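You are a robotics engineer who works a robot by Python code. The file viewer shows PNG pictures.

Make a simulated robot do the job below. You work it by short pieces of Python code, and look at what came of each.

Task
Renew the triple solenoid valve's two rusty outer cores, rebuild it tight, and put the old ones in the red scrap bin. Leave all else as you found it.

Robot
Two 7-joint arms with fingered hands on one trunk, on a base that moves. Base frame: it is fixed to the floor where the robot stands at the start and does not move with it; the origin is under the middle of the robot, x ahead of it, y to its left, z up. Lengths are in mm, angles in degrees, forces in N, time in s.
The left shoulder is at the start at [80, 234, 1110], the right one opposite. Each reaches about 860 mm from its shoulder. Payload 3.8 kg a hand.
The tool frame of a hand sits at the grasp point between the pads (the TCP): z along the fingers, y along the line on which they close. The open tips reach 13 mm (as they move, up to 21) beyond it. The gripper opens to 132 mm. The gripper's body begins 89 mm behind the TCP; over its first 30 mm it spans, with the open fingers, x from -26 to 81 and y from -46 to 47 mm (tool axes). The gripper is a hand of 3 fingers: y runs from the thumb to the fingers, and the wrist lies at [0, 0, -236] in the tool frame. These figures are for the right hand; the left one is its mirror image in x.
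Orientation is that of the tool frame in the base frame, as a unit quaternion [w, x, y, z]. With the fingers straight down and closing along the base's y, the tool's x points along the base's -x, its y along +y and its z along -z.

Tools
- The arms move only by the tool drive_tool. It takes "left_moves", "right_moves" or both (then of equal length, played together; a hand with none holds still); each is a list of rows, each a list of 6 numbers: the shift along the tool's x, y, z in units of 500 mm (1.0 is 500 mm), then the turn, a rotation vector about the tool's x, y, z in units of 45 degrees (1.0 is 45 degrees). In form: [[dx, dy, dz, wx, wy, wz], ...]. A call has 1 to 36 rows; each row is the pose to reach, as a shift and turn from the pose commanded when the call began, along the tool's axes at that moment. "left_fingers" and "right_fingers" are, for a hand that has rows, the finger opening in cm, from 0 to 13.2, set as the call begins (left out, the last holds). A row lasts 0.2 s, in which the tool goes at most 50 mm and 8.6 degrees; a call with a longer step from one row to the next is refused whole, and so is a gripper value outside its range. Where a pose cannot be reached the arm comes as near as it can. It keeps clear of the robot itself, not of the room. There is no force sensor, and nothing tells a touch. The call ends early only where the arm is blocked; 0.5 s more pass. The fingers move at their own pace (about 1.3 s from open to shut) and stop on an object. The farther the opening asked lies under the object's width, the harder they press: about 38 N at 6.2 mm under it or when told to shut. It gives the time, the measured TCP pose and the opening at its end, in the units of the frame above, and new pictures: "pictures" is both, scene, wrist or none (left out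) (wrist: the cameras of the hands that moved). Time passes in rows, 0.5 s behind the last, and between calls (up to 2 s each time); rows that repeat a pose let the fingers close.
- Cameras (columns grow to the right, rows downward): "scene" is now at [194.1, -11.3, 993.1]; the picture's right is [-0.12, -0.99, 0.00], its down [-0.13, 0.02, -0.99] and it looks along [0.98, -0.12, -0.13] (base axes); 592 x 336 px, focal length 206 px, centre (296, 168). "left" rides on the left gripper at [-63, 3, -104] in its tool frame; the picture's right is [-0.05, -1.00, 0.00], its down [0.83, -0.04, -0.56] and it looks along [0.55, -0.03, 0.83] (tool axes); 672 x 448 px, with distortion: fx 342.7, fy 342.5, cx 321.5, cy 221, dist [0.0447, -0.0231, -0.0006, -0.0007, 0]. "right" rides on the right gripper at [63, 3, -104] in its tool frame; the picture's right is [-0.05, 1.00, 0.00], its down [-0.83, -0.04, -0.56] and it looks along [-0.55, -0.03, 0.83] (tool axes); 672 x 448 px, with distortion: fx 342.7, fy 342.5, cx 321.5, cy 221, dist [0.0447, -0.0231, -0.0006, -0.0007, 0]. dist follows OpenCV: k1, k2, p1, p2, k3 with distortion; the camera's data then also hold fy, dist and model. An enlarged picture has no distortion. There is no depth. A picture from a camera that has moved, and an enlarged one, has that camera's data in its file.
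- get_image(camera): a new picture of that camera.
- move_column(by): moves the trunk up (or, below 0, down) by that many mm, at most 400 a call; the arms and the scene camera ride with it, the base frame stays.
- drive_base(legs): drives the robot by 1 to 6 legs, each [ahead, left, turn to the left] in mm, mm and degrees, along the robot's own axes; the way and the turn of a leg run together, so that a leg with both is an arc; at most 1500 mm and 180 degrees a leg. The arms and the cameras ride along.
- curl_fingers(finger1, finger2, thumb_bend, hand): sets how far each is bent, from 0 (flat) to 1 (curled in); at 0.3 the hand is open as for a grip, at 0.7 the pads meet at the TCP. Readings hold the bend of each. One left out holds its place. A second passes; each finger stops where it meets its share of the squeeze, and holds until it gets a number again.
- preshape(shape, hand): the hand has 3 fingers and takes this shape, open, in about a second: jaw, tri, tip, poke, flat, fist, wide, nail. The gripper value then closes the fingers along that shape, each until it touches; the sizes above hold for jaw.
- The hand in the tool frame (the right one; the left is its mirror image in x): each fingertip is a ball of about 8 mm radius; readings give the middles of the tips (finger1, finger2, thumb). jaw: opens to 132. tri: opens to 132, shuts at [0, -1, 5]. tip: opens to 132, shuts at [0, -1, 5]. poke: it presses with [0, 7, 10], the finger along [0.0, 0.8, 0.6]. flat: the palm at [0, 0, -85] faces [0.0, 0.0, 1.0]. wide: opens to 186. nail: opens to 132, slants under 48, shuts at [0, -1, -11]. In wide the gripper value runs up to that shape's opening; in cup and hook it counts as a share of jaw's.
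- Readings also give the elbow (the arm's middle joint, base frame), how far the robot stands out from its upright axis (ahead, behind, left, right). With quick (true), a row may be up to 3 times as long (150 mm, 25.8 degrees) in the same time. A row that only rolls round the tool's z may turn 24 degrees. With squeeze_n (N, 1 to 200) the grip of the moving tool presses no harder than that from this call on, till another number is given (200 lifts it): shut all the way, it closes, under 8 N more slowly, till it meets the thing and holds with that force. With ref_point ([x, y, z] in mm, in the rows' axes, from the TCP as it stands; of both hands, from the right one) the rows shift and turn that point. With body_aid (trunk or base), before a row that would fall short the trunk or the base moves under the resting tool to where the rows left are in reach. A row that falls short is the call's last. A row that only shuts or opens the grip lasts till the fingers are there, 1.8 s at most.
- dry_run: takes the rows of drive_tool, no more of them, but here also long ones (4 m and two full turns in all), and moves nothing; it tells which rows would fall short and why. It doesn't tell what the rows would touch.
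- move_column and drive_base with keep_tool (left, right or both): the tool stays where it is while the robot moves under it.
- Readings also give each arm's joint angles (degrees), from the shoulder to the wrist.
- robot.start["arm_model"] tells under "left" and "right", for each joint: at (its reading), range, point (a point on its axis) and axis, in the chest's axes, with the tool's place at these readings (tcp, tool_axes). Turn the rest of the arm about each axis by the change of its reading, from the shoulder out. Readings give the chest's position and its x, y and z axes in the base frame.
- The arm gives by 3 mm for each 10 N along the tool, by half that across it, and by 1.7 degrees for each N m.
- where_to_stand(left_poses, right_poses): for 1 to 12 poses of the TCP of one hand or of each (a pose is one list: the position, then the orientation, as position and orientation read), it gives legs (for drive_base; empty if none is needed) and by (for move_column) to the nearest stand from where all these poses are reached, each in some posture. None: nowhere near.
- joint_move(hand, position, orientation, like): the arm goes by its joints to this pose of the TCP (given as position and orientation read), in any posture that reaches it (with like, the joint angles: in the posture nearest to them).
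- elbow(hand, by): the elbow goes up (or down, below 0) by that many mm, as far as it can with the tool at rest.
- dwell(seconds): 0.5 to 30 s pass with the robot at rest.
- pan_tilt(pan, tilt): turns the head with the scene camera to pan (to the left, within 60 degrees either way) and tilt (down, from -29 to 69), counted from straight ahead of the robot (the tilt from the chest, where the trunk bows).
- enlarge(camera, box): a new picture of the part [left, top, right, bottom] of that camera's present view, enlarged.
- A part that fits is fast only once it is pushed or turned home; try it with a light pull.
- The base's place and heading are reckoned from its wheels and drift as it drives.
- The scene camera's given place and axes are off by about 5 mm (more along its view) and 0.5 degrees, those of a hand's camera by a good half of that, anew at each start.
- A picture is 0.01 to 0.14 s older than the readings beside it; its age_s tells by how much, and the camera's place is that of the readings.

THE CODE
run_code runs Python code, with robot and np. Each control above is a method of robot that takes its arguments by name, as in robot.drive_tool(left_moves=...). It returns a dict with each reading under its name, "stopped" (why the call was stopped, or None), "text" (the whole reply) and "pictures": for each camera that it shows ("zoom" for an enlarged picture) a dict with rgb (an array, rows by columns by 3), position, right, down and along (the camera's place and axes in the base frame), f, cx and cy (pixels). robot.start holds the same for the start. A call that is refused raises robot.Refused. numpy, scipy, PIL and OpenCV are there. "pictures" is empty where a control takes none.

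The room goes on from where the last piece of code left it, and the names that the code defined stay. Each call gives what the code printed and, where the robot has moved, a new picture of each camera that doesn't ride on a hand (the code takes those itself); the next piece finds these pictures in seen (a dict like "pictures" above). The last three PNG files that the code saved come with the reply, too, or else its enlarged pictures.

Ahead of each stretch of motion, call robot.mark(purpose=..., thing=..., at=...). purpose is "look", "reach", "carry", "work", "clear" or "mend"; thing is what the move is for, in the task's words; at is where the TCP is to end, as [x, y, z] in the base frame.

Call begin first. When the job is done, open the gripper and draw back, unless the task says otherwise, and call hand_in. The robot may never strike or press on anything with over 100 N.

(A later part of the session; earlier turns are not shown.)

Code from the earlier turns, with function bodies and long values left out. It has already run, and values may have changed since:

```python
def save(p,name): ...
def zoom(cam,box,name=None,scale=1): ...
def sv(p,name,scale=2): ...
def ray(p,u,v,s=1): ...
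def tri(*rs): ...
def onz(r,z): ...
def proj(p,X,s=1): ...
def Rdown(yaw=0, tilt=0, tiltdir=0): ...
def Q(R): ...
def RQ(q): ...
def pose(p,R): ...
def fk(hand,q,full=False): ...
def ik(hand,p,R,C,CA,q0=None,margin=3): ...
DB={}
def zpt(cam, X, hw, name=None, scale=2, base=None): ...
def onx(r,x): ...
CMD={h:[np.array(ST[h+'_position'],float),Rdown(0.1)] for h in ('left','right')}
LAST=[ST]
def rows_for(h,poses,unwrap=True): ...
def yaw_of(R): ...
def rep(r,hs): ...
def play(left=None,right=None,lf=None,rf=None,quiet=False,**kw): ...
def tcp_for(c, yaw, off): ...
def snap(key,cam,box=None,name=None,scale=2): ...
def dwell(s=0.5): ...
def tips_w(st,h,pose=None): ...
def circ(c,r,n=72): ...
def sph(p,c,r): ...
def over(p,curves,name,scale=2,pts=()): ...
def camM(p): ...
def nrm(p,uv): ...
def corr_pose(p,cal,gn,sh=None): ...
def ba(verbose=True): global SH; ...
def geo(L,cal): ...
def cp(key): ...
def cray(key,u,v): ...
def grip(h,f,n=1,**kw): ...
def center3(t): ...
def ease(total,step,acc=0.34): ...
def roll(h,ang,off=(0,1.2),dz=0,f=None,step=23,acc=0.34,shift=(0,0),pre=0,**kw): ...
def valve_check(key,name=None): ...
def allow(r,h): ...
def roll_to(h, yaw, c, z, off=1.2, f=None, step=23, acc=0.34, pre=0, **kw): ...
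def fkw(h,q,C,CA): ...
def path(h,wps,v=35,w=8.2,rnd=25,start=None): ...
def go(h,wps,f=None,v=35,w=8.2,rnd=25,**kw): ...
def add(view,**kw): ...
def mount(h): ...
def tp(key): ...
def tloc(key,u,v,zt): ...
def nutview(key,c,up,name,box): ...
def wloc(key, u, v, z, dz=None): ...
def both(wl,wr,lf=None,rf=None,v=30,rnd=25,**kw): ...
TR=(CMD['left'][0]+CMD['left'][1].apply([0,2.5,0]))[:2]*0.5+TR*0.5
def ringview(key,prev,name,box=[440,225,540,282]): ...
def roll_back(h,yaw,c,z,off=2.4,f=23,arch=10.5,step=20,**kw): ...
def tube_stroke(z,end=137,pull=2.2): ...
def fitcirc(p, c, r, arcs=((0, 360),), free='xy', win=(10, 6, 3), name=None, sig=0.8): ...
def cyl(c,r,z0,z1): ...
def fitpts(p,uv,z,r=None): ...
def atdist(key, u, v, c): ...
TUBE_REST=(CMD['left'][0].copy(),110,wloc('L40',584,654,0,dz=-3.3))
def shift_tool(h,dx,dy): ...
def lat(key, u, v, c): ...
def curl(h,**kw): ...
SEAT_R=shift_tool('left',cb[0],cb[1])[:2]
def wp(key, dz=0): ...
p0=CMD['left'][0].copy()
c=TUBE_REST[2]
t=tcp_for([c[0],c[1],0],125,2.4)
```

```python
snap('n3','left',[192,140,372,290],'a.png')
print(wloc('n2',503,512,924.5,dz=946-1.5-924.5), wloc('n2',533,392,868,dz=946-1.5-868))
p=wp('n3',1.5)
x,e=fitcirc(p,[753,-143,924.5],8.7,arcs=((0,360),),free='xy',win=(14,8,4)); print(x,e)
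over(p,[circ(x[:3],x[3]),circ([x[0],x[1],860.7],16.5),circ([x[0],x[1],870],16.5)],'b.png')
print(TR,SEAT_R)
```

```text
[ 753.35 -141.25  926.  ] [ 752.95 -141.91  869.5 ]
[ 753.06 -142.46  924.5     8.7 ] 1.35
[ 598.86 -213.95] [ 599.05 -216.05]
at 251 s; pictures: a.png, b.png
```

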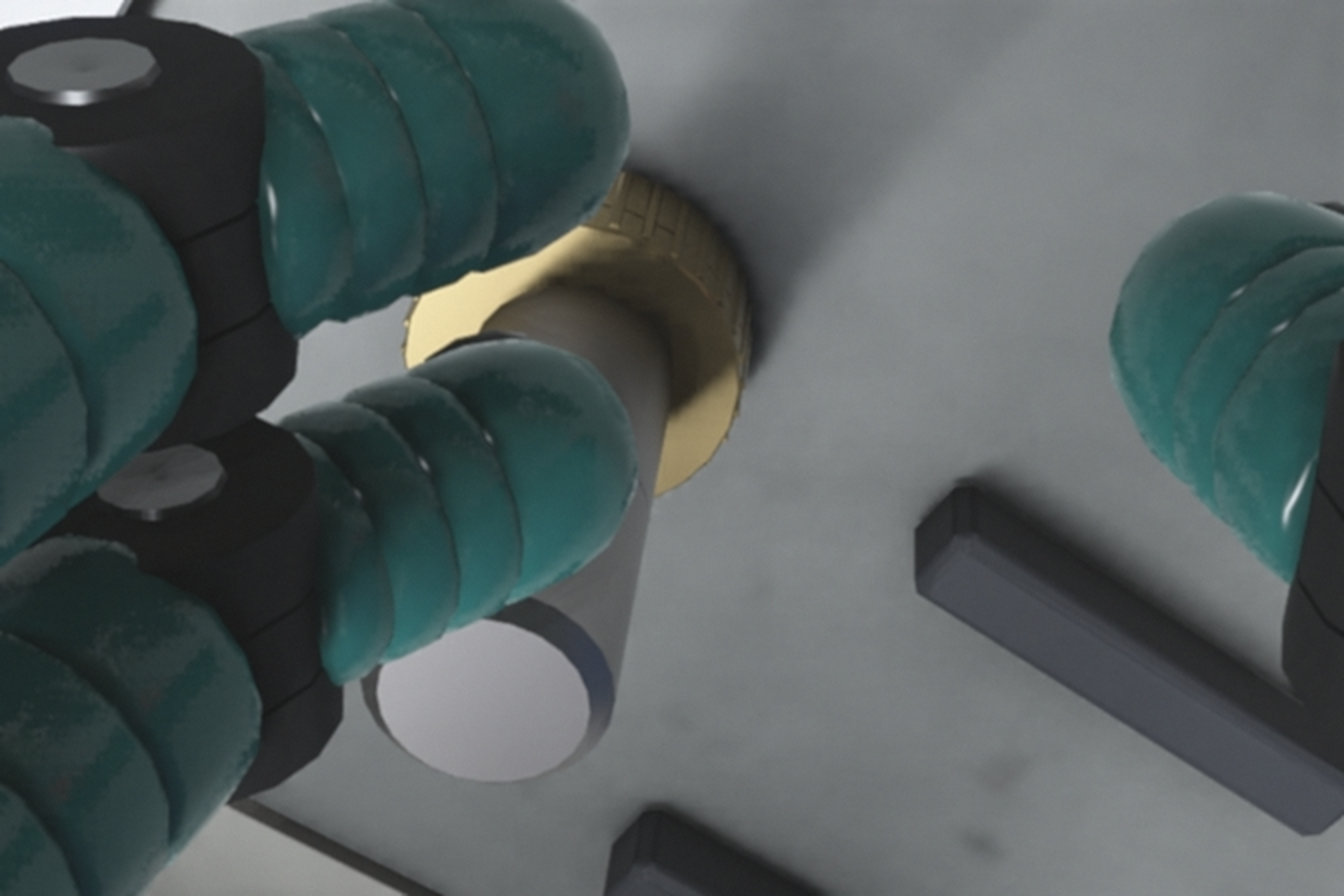

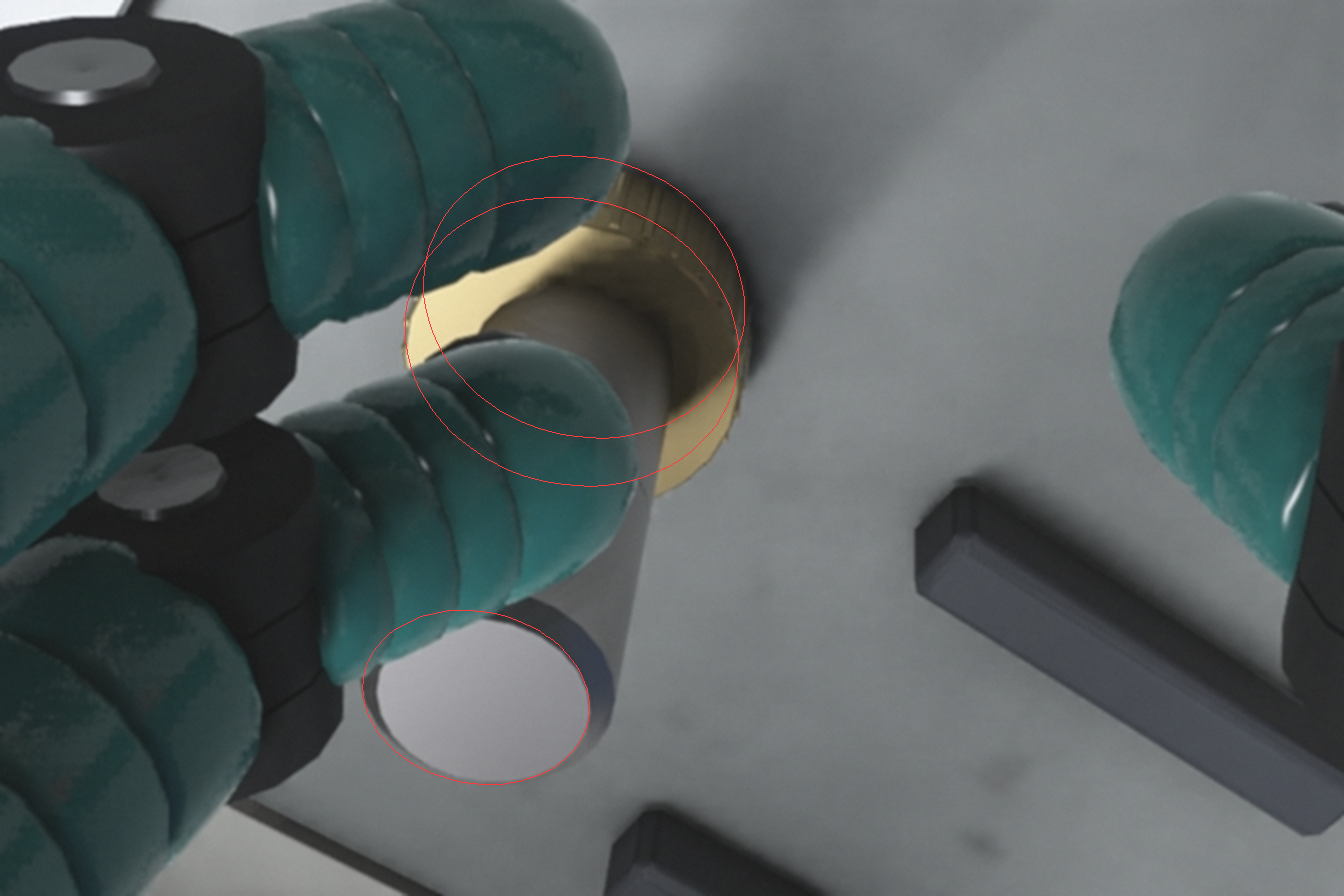

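```python
TB=np.array([753.5,-142.6])
robot.mark(purpose='reach',thing='right tube',at=[*tcp_for([*TB,921],125,2.4)])
r=go('left',[([752,-115,954],125),(tcp_for([*TB,950],125,2.4),125),(tcp_for([*TB,942],125,2.4),125)],f=28,v=[20,20,10],rnd=8)
snap('n4','left',[212,90,452,250],'a.png')
p=wp('n4',1.5)
x,e=fitcirc(p,[*TB,924.5],8.0,arcs=((0,360),),free='xy',win=(14,8,4)); print(x,e)
over(p,[circ(x[:3],x[3]),circ([x[0],x[1],860.7],16.5),circ([x[0],x[1],872],16.5)],'a.png')
```

```text
left t 252.4 pos [ 753.5 -140.6  939.5] err [-1.97  0.62 -2.5 ] rot err [-0.1   0.05 -0.28] yaw 125.0 w 26.8 tips [[-11.4, 22.6, 4.5], [12.2, 21.8, 5.4], [0.4, -23.0, 3.9]] q [130.5, 20.2, -88.8, 63.7, -69.5, 84.6, 104.1]
[ 754.53 -142.29  924.5     8.  ] 1.03
at 252 s; pictures: scene, a.png
```

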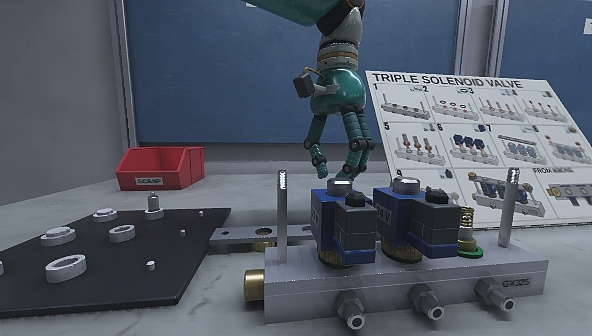

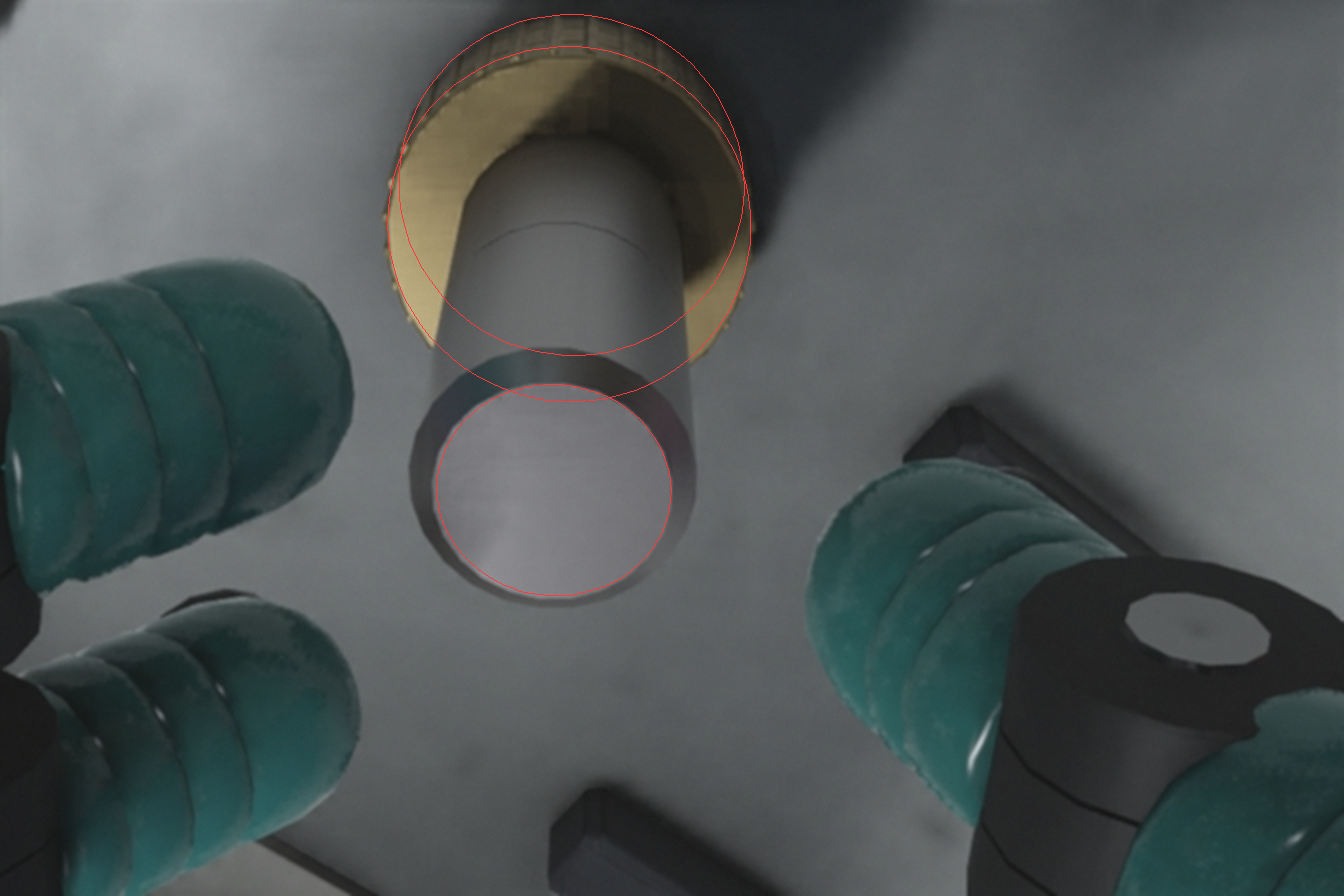

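```python
TB=np.array([754.3,-142.2])
r=go('left',[(tcp_for([*TB,921],125,2.4),125)],v=10)
r=grip('left',0,squeeze_n=22); print(center3(r['left_fingertips']))
snap('n5','left',[212,90,452,290],'a.png')
p=tp('n5')
x,e=fitcirc(p,[0,2.4,-4],8.15,arcs=((0,360),),free='xyz',win=(14,8,4)); print(x,e)
over(p,[circ(x[:3],x[3]),circ([x[0],x[1],x[2]+63.8],16.5),circ([x[0],x[1],x[2]+49.5],16.5)],'a.png')
```

```text
left t 253.7 pos [ 756.6 -140.5  919.5] err [ 0.33  0.32 -1.5 ] rot err [-0.1   0.05 -0.28] yaw 125.0 w 26.8 tips [[-11.4, 22.6, 4.5], [12.2, 21.8, 5.4], [0.4, -23.0, 3.9]] q [128.7, 19.6, -89.7, 63.7, -70.6, 82.8, 104.1]
left t 254.9 pos [ 756.7 -140.3  919. ] err [ 0.43  0.52 -2.  ] rot err [-0.1   0.05 -0.28] yaw 125.0 w 10.7 tips [[-11.9, 13.8, 4.6], [12.4, 12.1, 4.3], [0.6, -12.4, 3.7]] q [128.7, 19.6, -89.7, 63.8, -70.6, 82.8, 104.1]
(array([-0.43,  3.19]), np.float64(15.623271514706254))
[-1.53  2.74 -6.11  8.15] 0.24
at 255 s; pictures: scene, a.png
```

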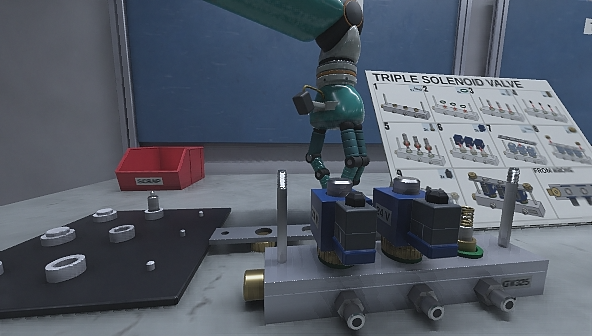

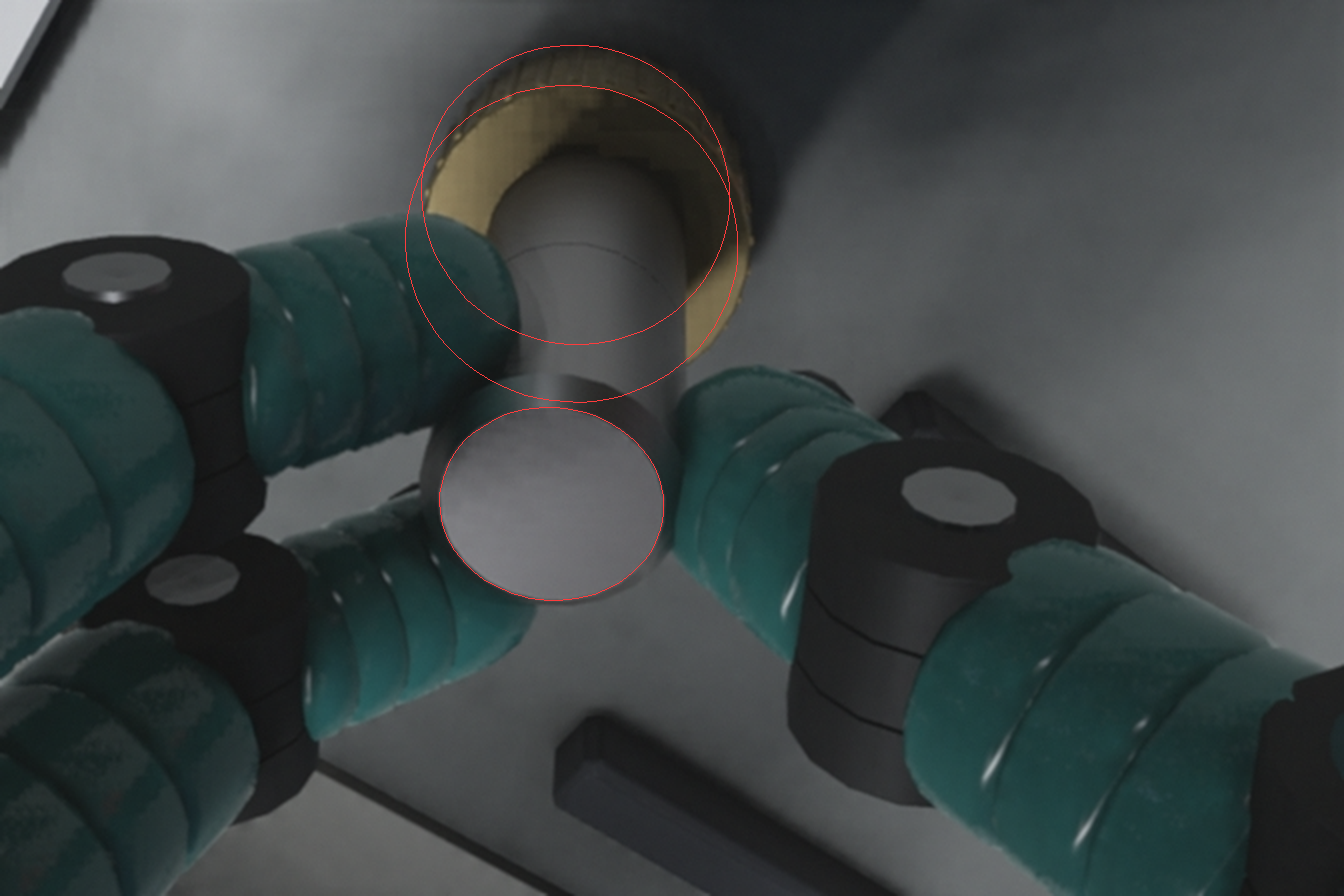

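```python
C=np.array([599.5,-215.0])
robot.mark(purpose='carry',thing='right tube',at=[*tcp_for([*C,962],137,2.4)])
r=go('left',[(CMD['left'][0]+[0,0,14],125),([735,-160,990],127),([670,-208,1012],134),(tcp_for([*C,1010],137,2.4),137),(tcp_for([*C,998],137,2.4),137)],v=[12,30,35,25,12],rnd=18)
snap('n6','left',[212,90,452,290],'a.png'); snap('n7','scene',[410,150,530,270],'b.png')
```

```text
left t 257.6 pos [ 598.3 -212.2  997.8] err [-2.84  1.04 -0.2 ] rot err [ 0.08  0.21 -0.18] yaw 137.0 w 10.9 tips [[-11.9, 13.8, 4.6], [12.4, 12.1, 4.3], [0.6, -12.4, 3.7]] q [142.6, 15.0, -83.7, 79.4, -62.1, 83.8, 139.4]
at 258 s; pictures: scene, a.png, b.png
```

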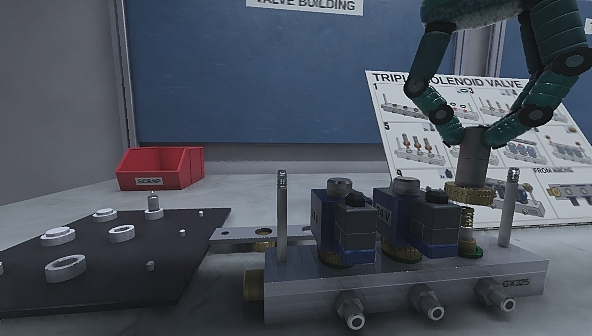

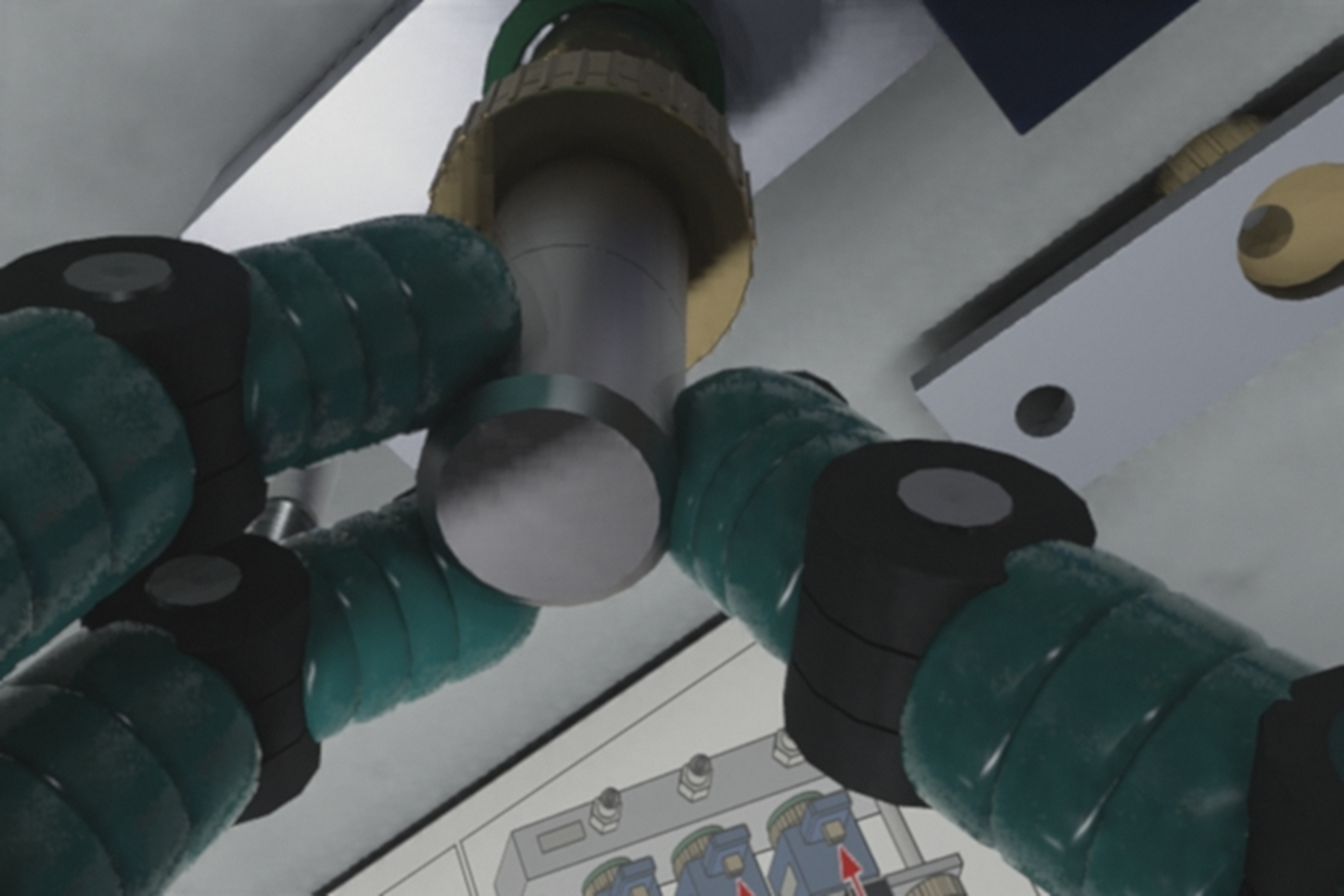

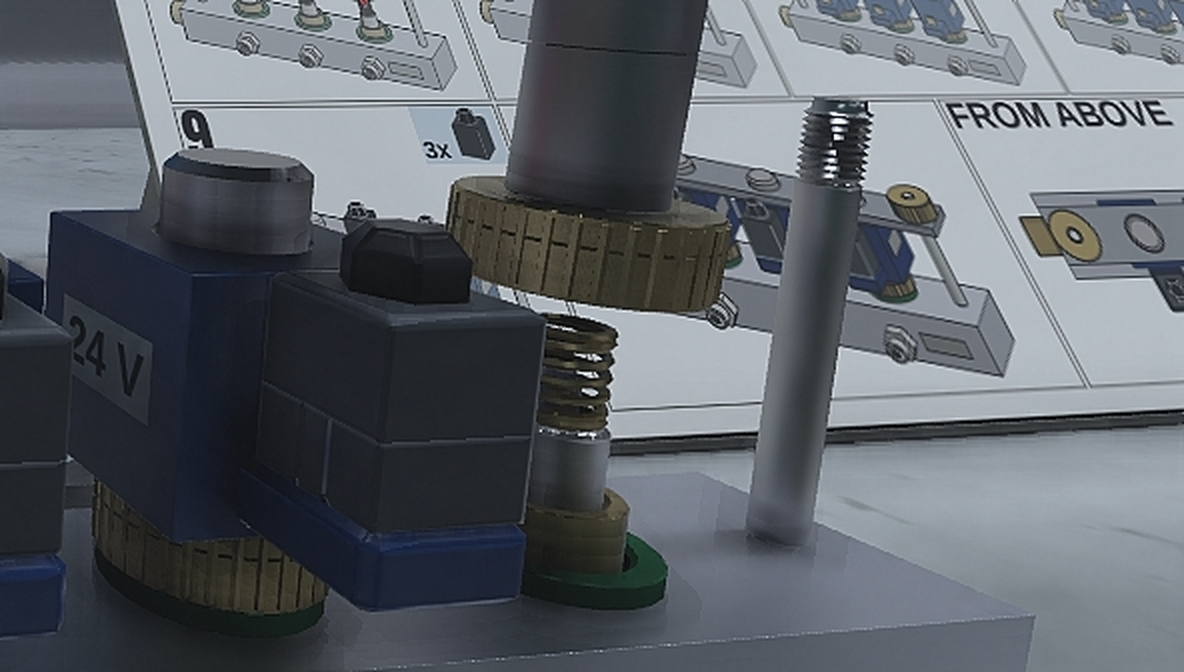

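```python
snap('n8','left',[252,50,392,190],'a.png')
p=tp('n8'); print(p['rgb'].shape)
zt=998-0.5
xo,e=fitcirc(p,[0,2.4,zt-895.5],16.5,arcs=((100,260),),free='xy',win=(20,10,4)); print('oring',xo,e)
xr,e=fitcirc(p,[-1,1.5,58.6-12],16.3,arcs=((110,290),),free='xy',win=(20,10,4)); print('ring top',xr,e)
xb,e=fitcirc(p,[-1,1.5,58.6],16.3,arcs=((140,220),),free='x',win=(10,4)); print('ring bot',xb,e)
over(p,[circ(xo[:3],xo[3]),circ(xr[:3],xr[3]),circ(xb[:3],xb[3])],'a.png')
c=np.array([598.3,-214.3])
for nm,(u,v) in dict(ringL=(447,215),ringR=(731,250),tubeL=(507,180),tubeR=(676,195),tubeL2=(535,10),tubeR2=(705,10),springR=(617,335),coreR=(607,470),bossR=(627,530),oringR=(667,575)).items():
    print(nm,lat('n7',u,v,c)[:2])
print(lat('n7',1,1,c)[2])
```

```text
(448, 672, 3)
oring [  0.07  -0.16 102.    16.5 ] 0.88
ring top [-0.67  1.47 46.6  16.3 ] 1.28
ring bot [-1.13  1.5  58.6  16.3 ] 1.32
ringL (16.15, 946.49)
ringR (-17.99, 946.61)
tubeL (8.82, 953.35)
tubeR (-11.34, 953.82)
tubeL2 (7.66, 980.82)
tubeR2 (-11.89, 981.6)
springR (-6.71, 930.92)
coreR (-7.51, 909.07)
bossR (-10.7, 900.21)
oringR (-15.85, 894.77)
[0.73 0.68]
at 258 s; pictures: a.png
```

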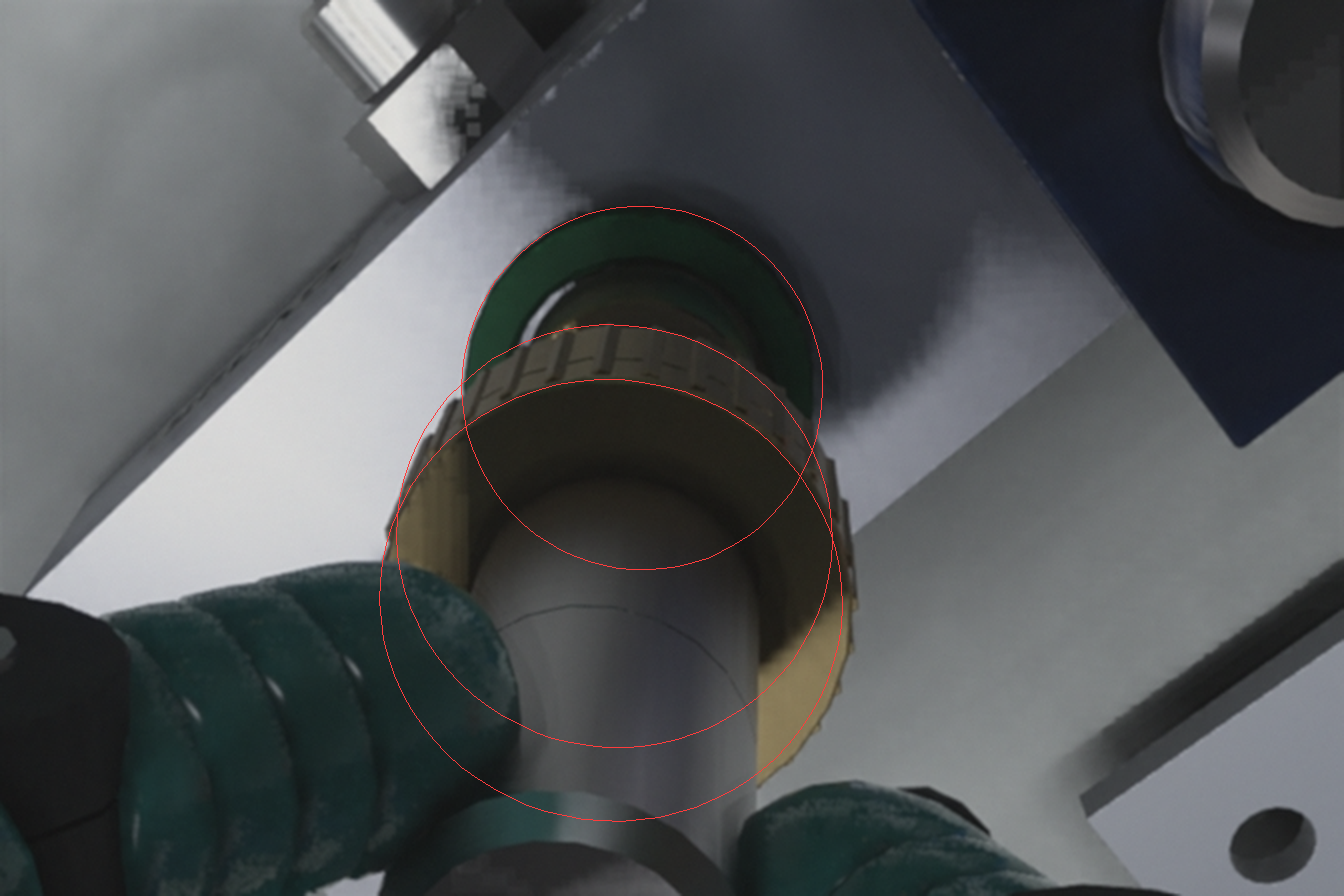

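```python
C=np.array([599.0,-215.0])
r=go('left',[(tcp_for([*C,984],137,2.4),137)],v=7)
def tubecheck(k,name='a.png',bot=58.6,dz=1.0,rc=(-1,1.0)):
    snap(k,'left',[252,50,392,190]); p=tp(k); zt=CMD['left'][0][2]-dz
    xo,e=fitcirc(p,[0,1,zt-895.5],16.5,arcs=((120,240),),free='xy',win=(16,8,4)); print('oring',xo,e)
    xr,e=fitcirc(p,[*rc,bot-12],16.3,arcs=((150,290),),free='xy',win=(14,8,4)); print('ring top',xr,e)
    over(p,[circ(xo[:3],xo[3]),circ(xr[:3],xr[3])],name)
tubecheck('n9'); snap('n10','scene',[410,170,530,270],'b.png')
```

```text
left t 258.6 pos [ 600.1 -211.4  986. ] err [-0.54  1.84  2.  ] rot err [-0.02  0.26 -0.33] yaw 137.0 w 10.9 tips [[-11.9, 13.8, 4.6], [12.4, 12.1, 4.3], [0.6, -12.4, 3.7]] q [141.6, 14.8, -84.5, 80.4, -63.0, 82.6, 139.8]
oring [ 0.01  0.46 87.5  16.5 ] 0.78
ring top [-0.76  0.88 46.6  16.3 ] 0.44
at 259 s; pictures: scene, a.png, b.png
```

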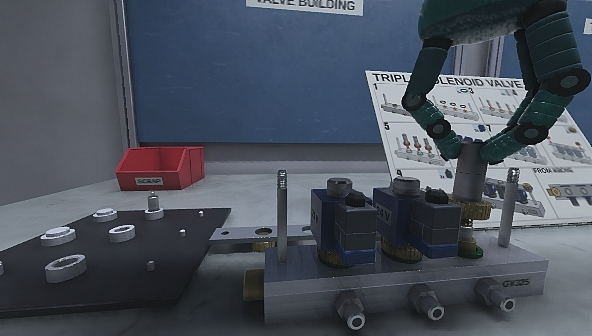

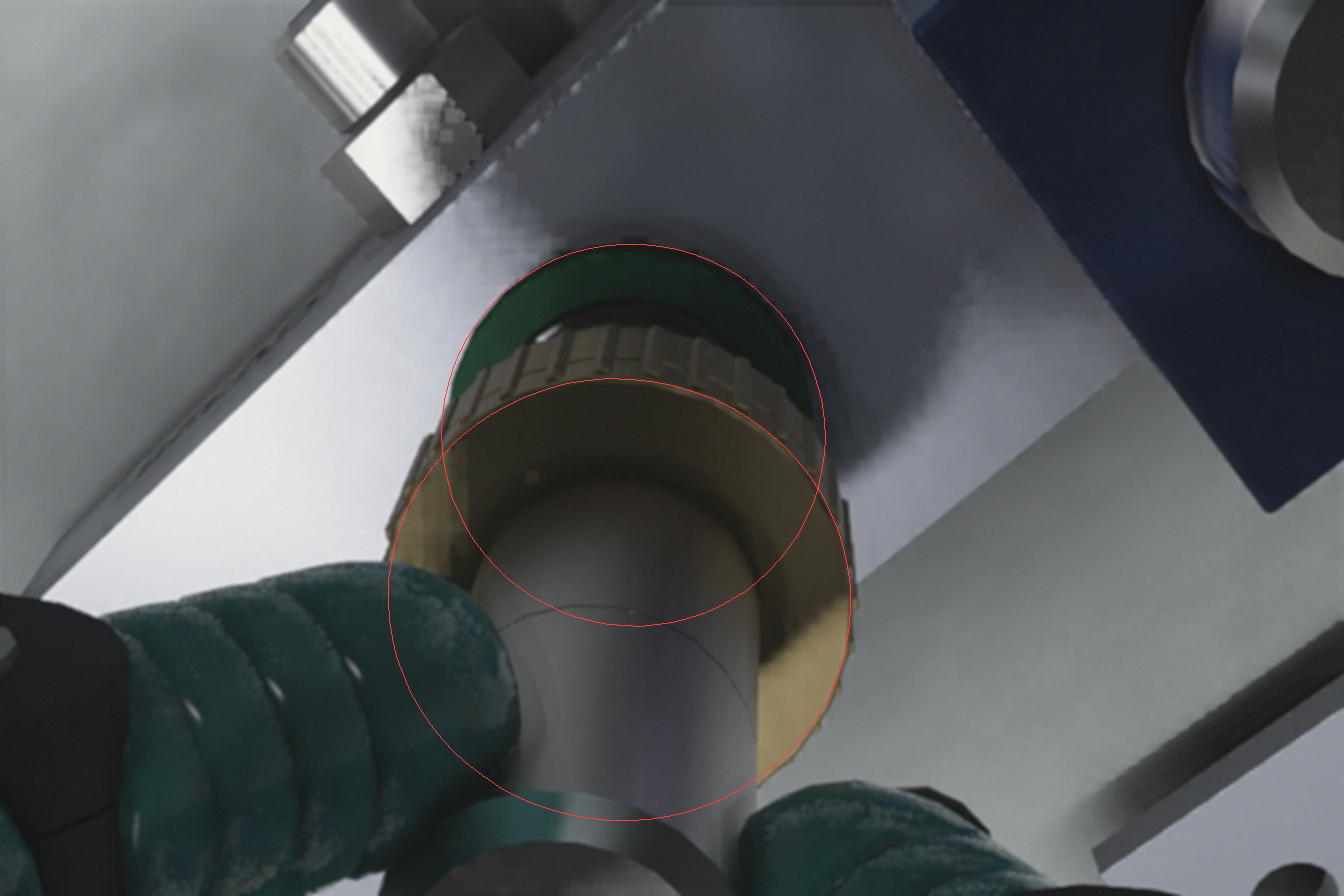

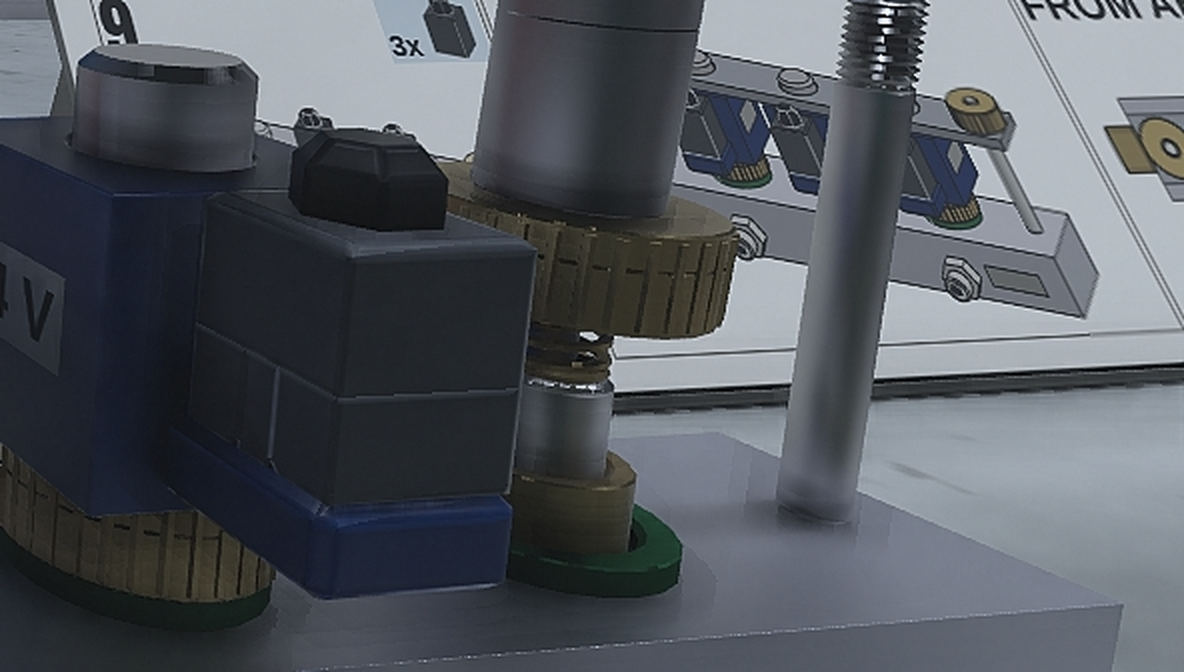

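```python
C=C+Rdown(137).apply([1.0,-0.5,0])[:2]; print(C)
r=go('left',[(tcp_for([*C,967],137,2.4),137)],v=6)
tubecheck('n11'); snap('n12','scene',[430,200,530,280],'b.png')
```

```text
[ 600.07 -215.32]
left t 259.8 pos [ 600.6 -211.5  965.3] err [-1.11  2.06 -1.7 ] rot err [-0.02  0.26 -0.18] yaw 137.0 w 11.0 tips [[-11.9, 13.8, 4.6], [12.4, 12.1, 4.3], [0.6, -12.4, 3.7]] q [140.2, 14.3, -85.7, 81.3, -64.3, 80.7, 140.4]
oring [ 1.35  2.29 70.5  16.5 ] 2.08
ring top [-0.67  0.51 46.6  16.3 ] 0.76
at 260 s; pictures: scene, a.png, b.png
```

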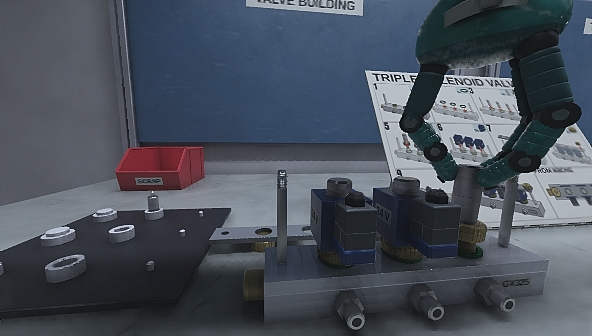

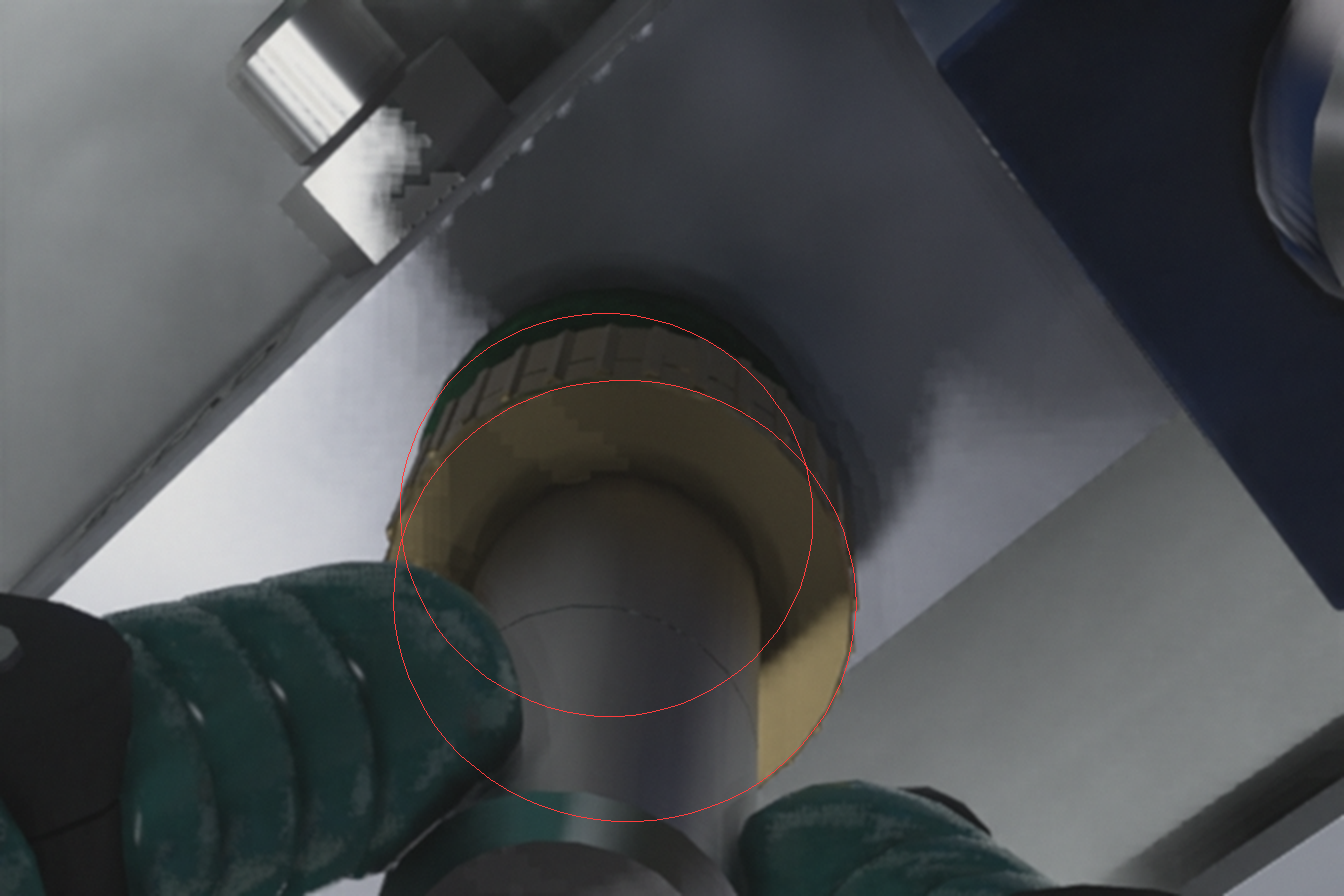

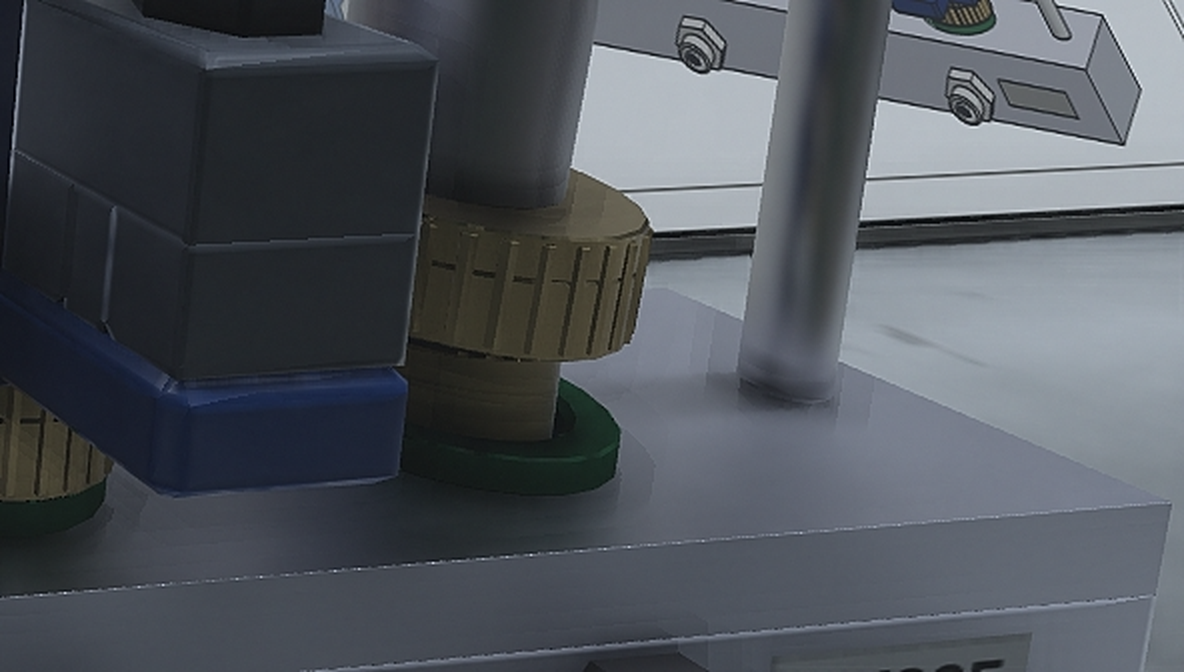

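```python
c=np.array([598.3,-214.3])
for nm,(u,v) in dict(ringR=(652,250),ringRb=(641,325),tubeR=(571,180),tubeR2=(596,10),bossR=(556,400),oringR=(620,450)).items():
    print(nm,lat('n12',u,v,c)[:2])
C=C+Rdown(137).apply([0,-0.8,0])[:2]
r=go('left',[(tcp_for([*C,958],137,2.4),137)],v=4)
snap('n13','left',[212,90,452,290],'a.png'); snap('n14','scene',[440,225,540,282],'b.png')
```

```text
ringR (-16.19, 915.69)
ringRb (-16.13, 907.66)
tubeR (-9.53, 921.18)
tubeR2 (-9.78, 939.32)
bossR (-10.53, 897.42)
oringR (-15.82, 893.98)
left t 260.8 pos [ 601.5 -211.5  959.5] err [-0.75  1.48  1.5 ] rot err [-0.02  0.26 -0.33] yaw 137.0 w 11.0 tips [[-11.9, 13.8, 4.6], [11.9, 10.6, 4.8], [0.6, -12.4, 3.7]] q [139.6, 14.1, -86.1, 81.3, -64.8, 80.1, 140.4]
at 261 s; pictures: scene, a.png, b.png
```

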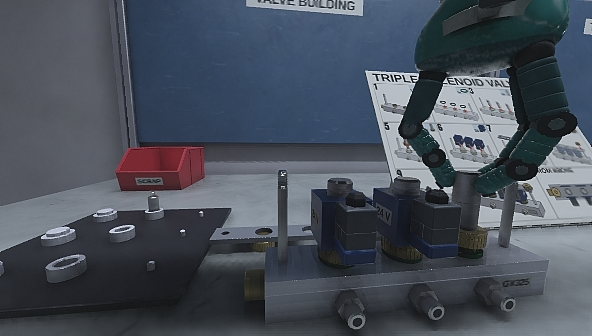

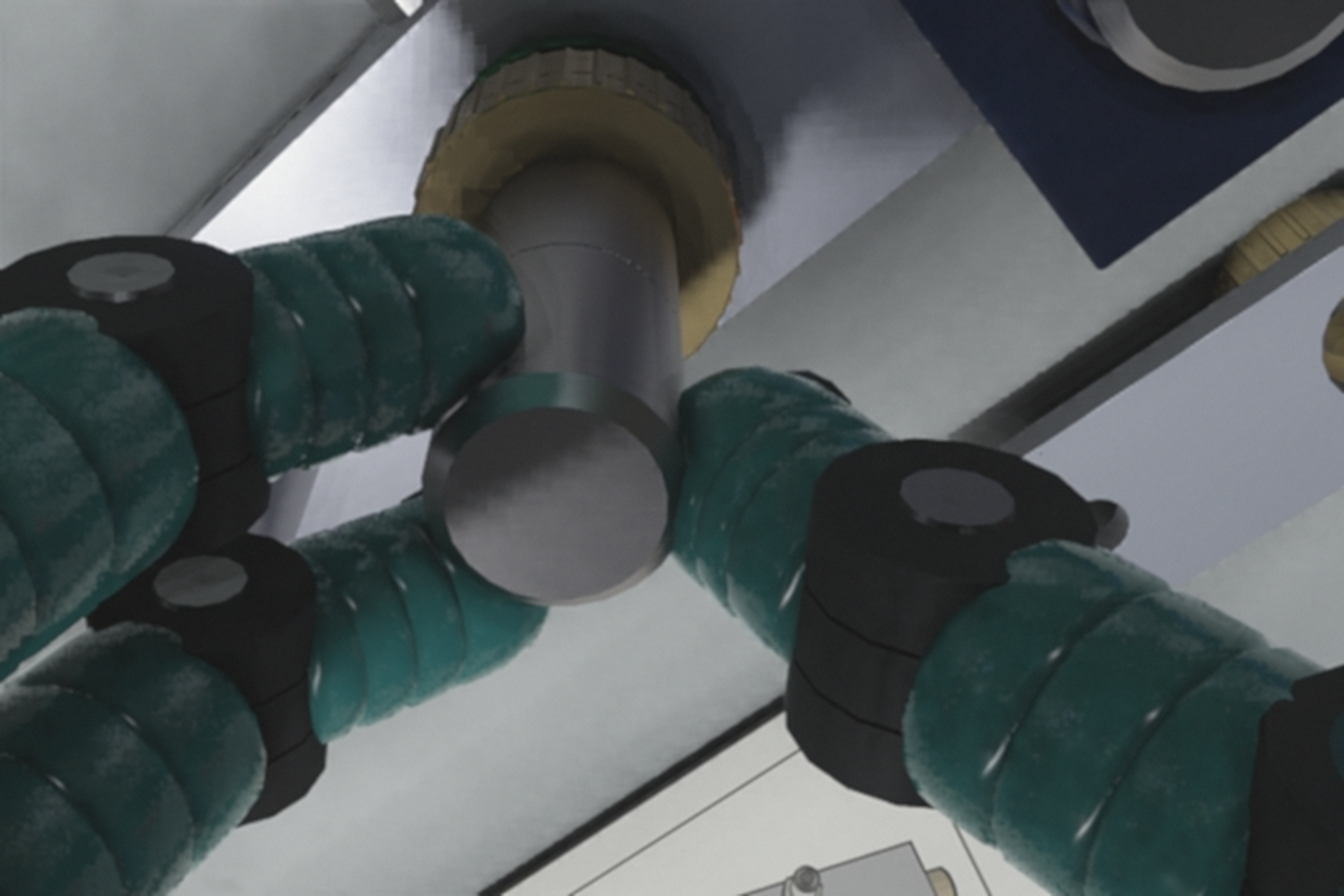

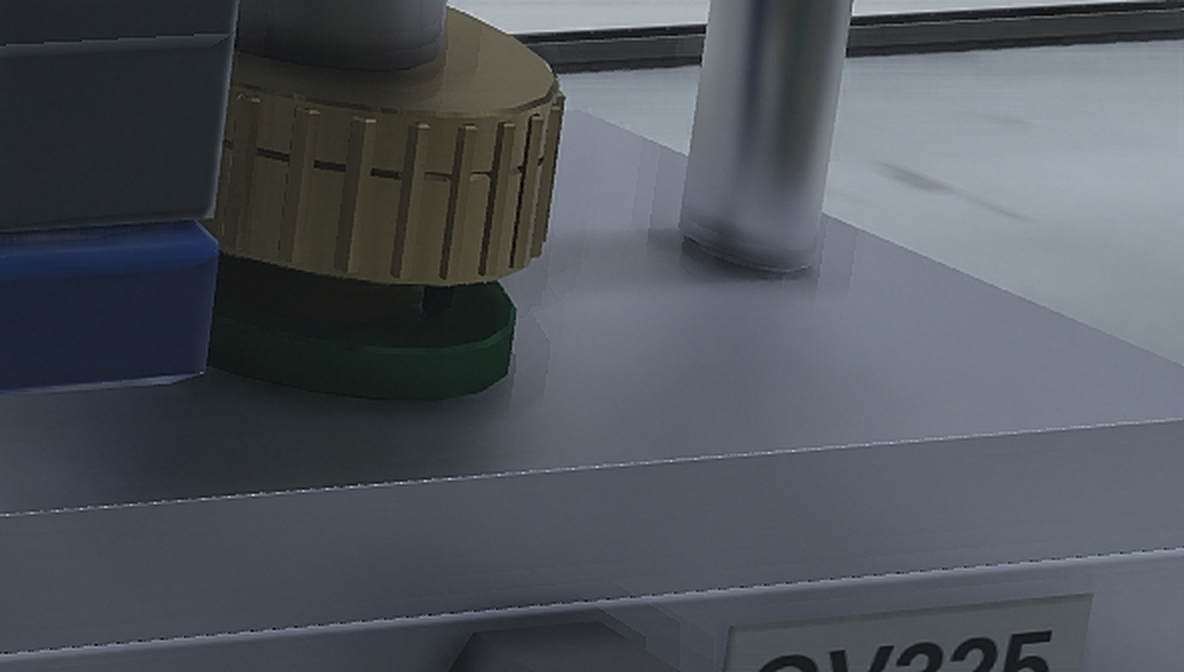

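```python
TR=np.array([599.3,-214.2])
robot.mark(purpose='work',thing='right tube: screw on',at=[*TR,956])
r=roll_to('left',-137,TR,956.5,off=2.4,acc=0.34); print(center3(r['left_fingertips']))
ringview('n15','n14','a.png'); snap('n16','left',[212,90,452,290],'b.png')
```

```text
left t 264.0 pos [ 597.6 -210.3  958.4] err [-0.06  2.14  1.9 ] rot err [-0.15  0.06 -0.08] yaw -137.0 w 10.9 tips [[-11.9, 13.8, 4.6], [11.7, 10.9, 4.4], [0.6, -12.4, 3.7]] q [124.7, 10.7, -68.0, 82.4, -82.9, 96.0, -127.7]
(array([-1.28,  2.79]), np.float64(15.302585159771827))
at 264 s; pictures: scene, a.png, b.png
```

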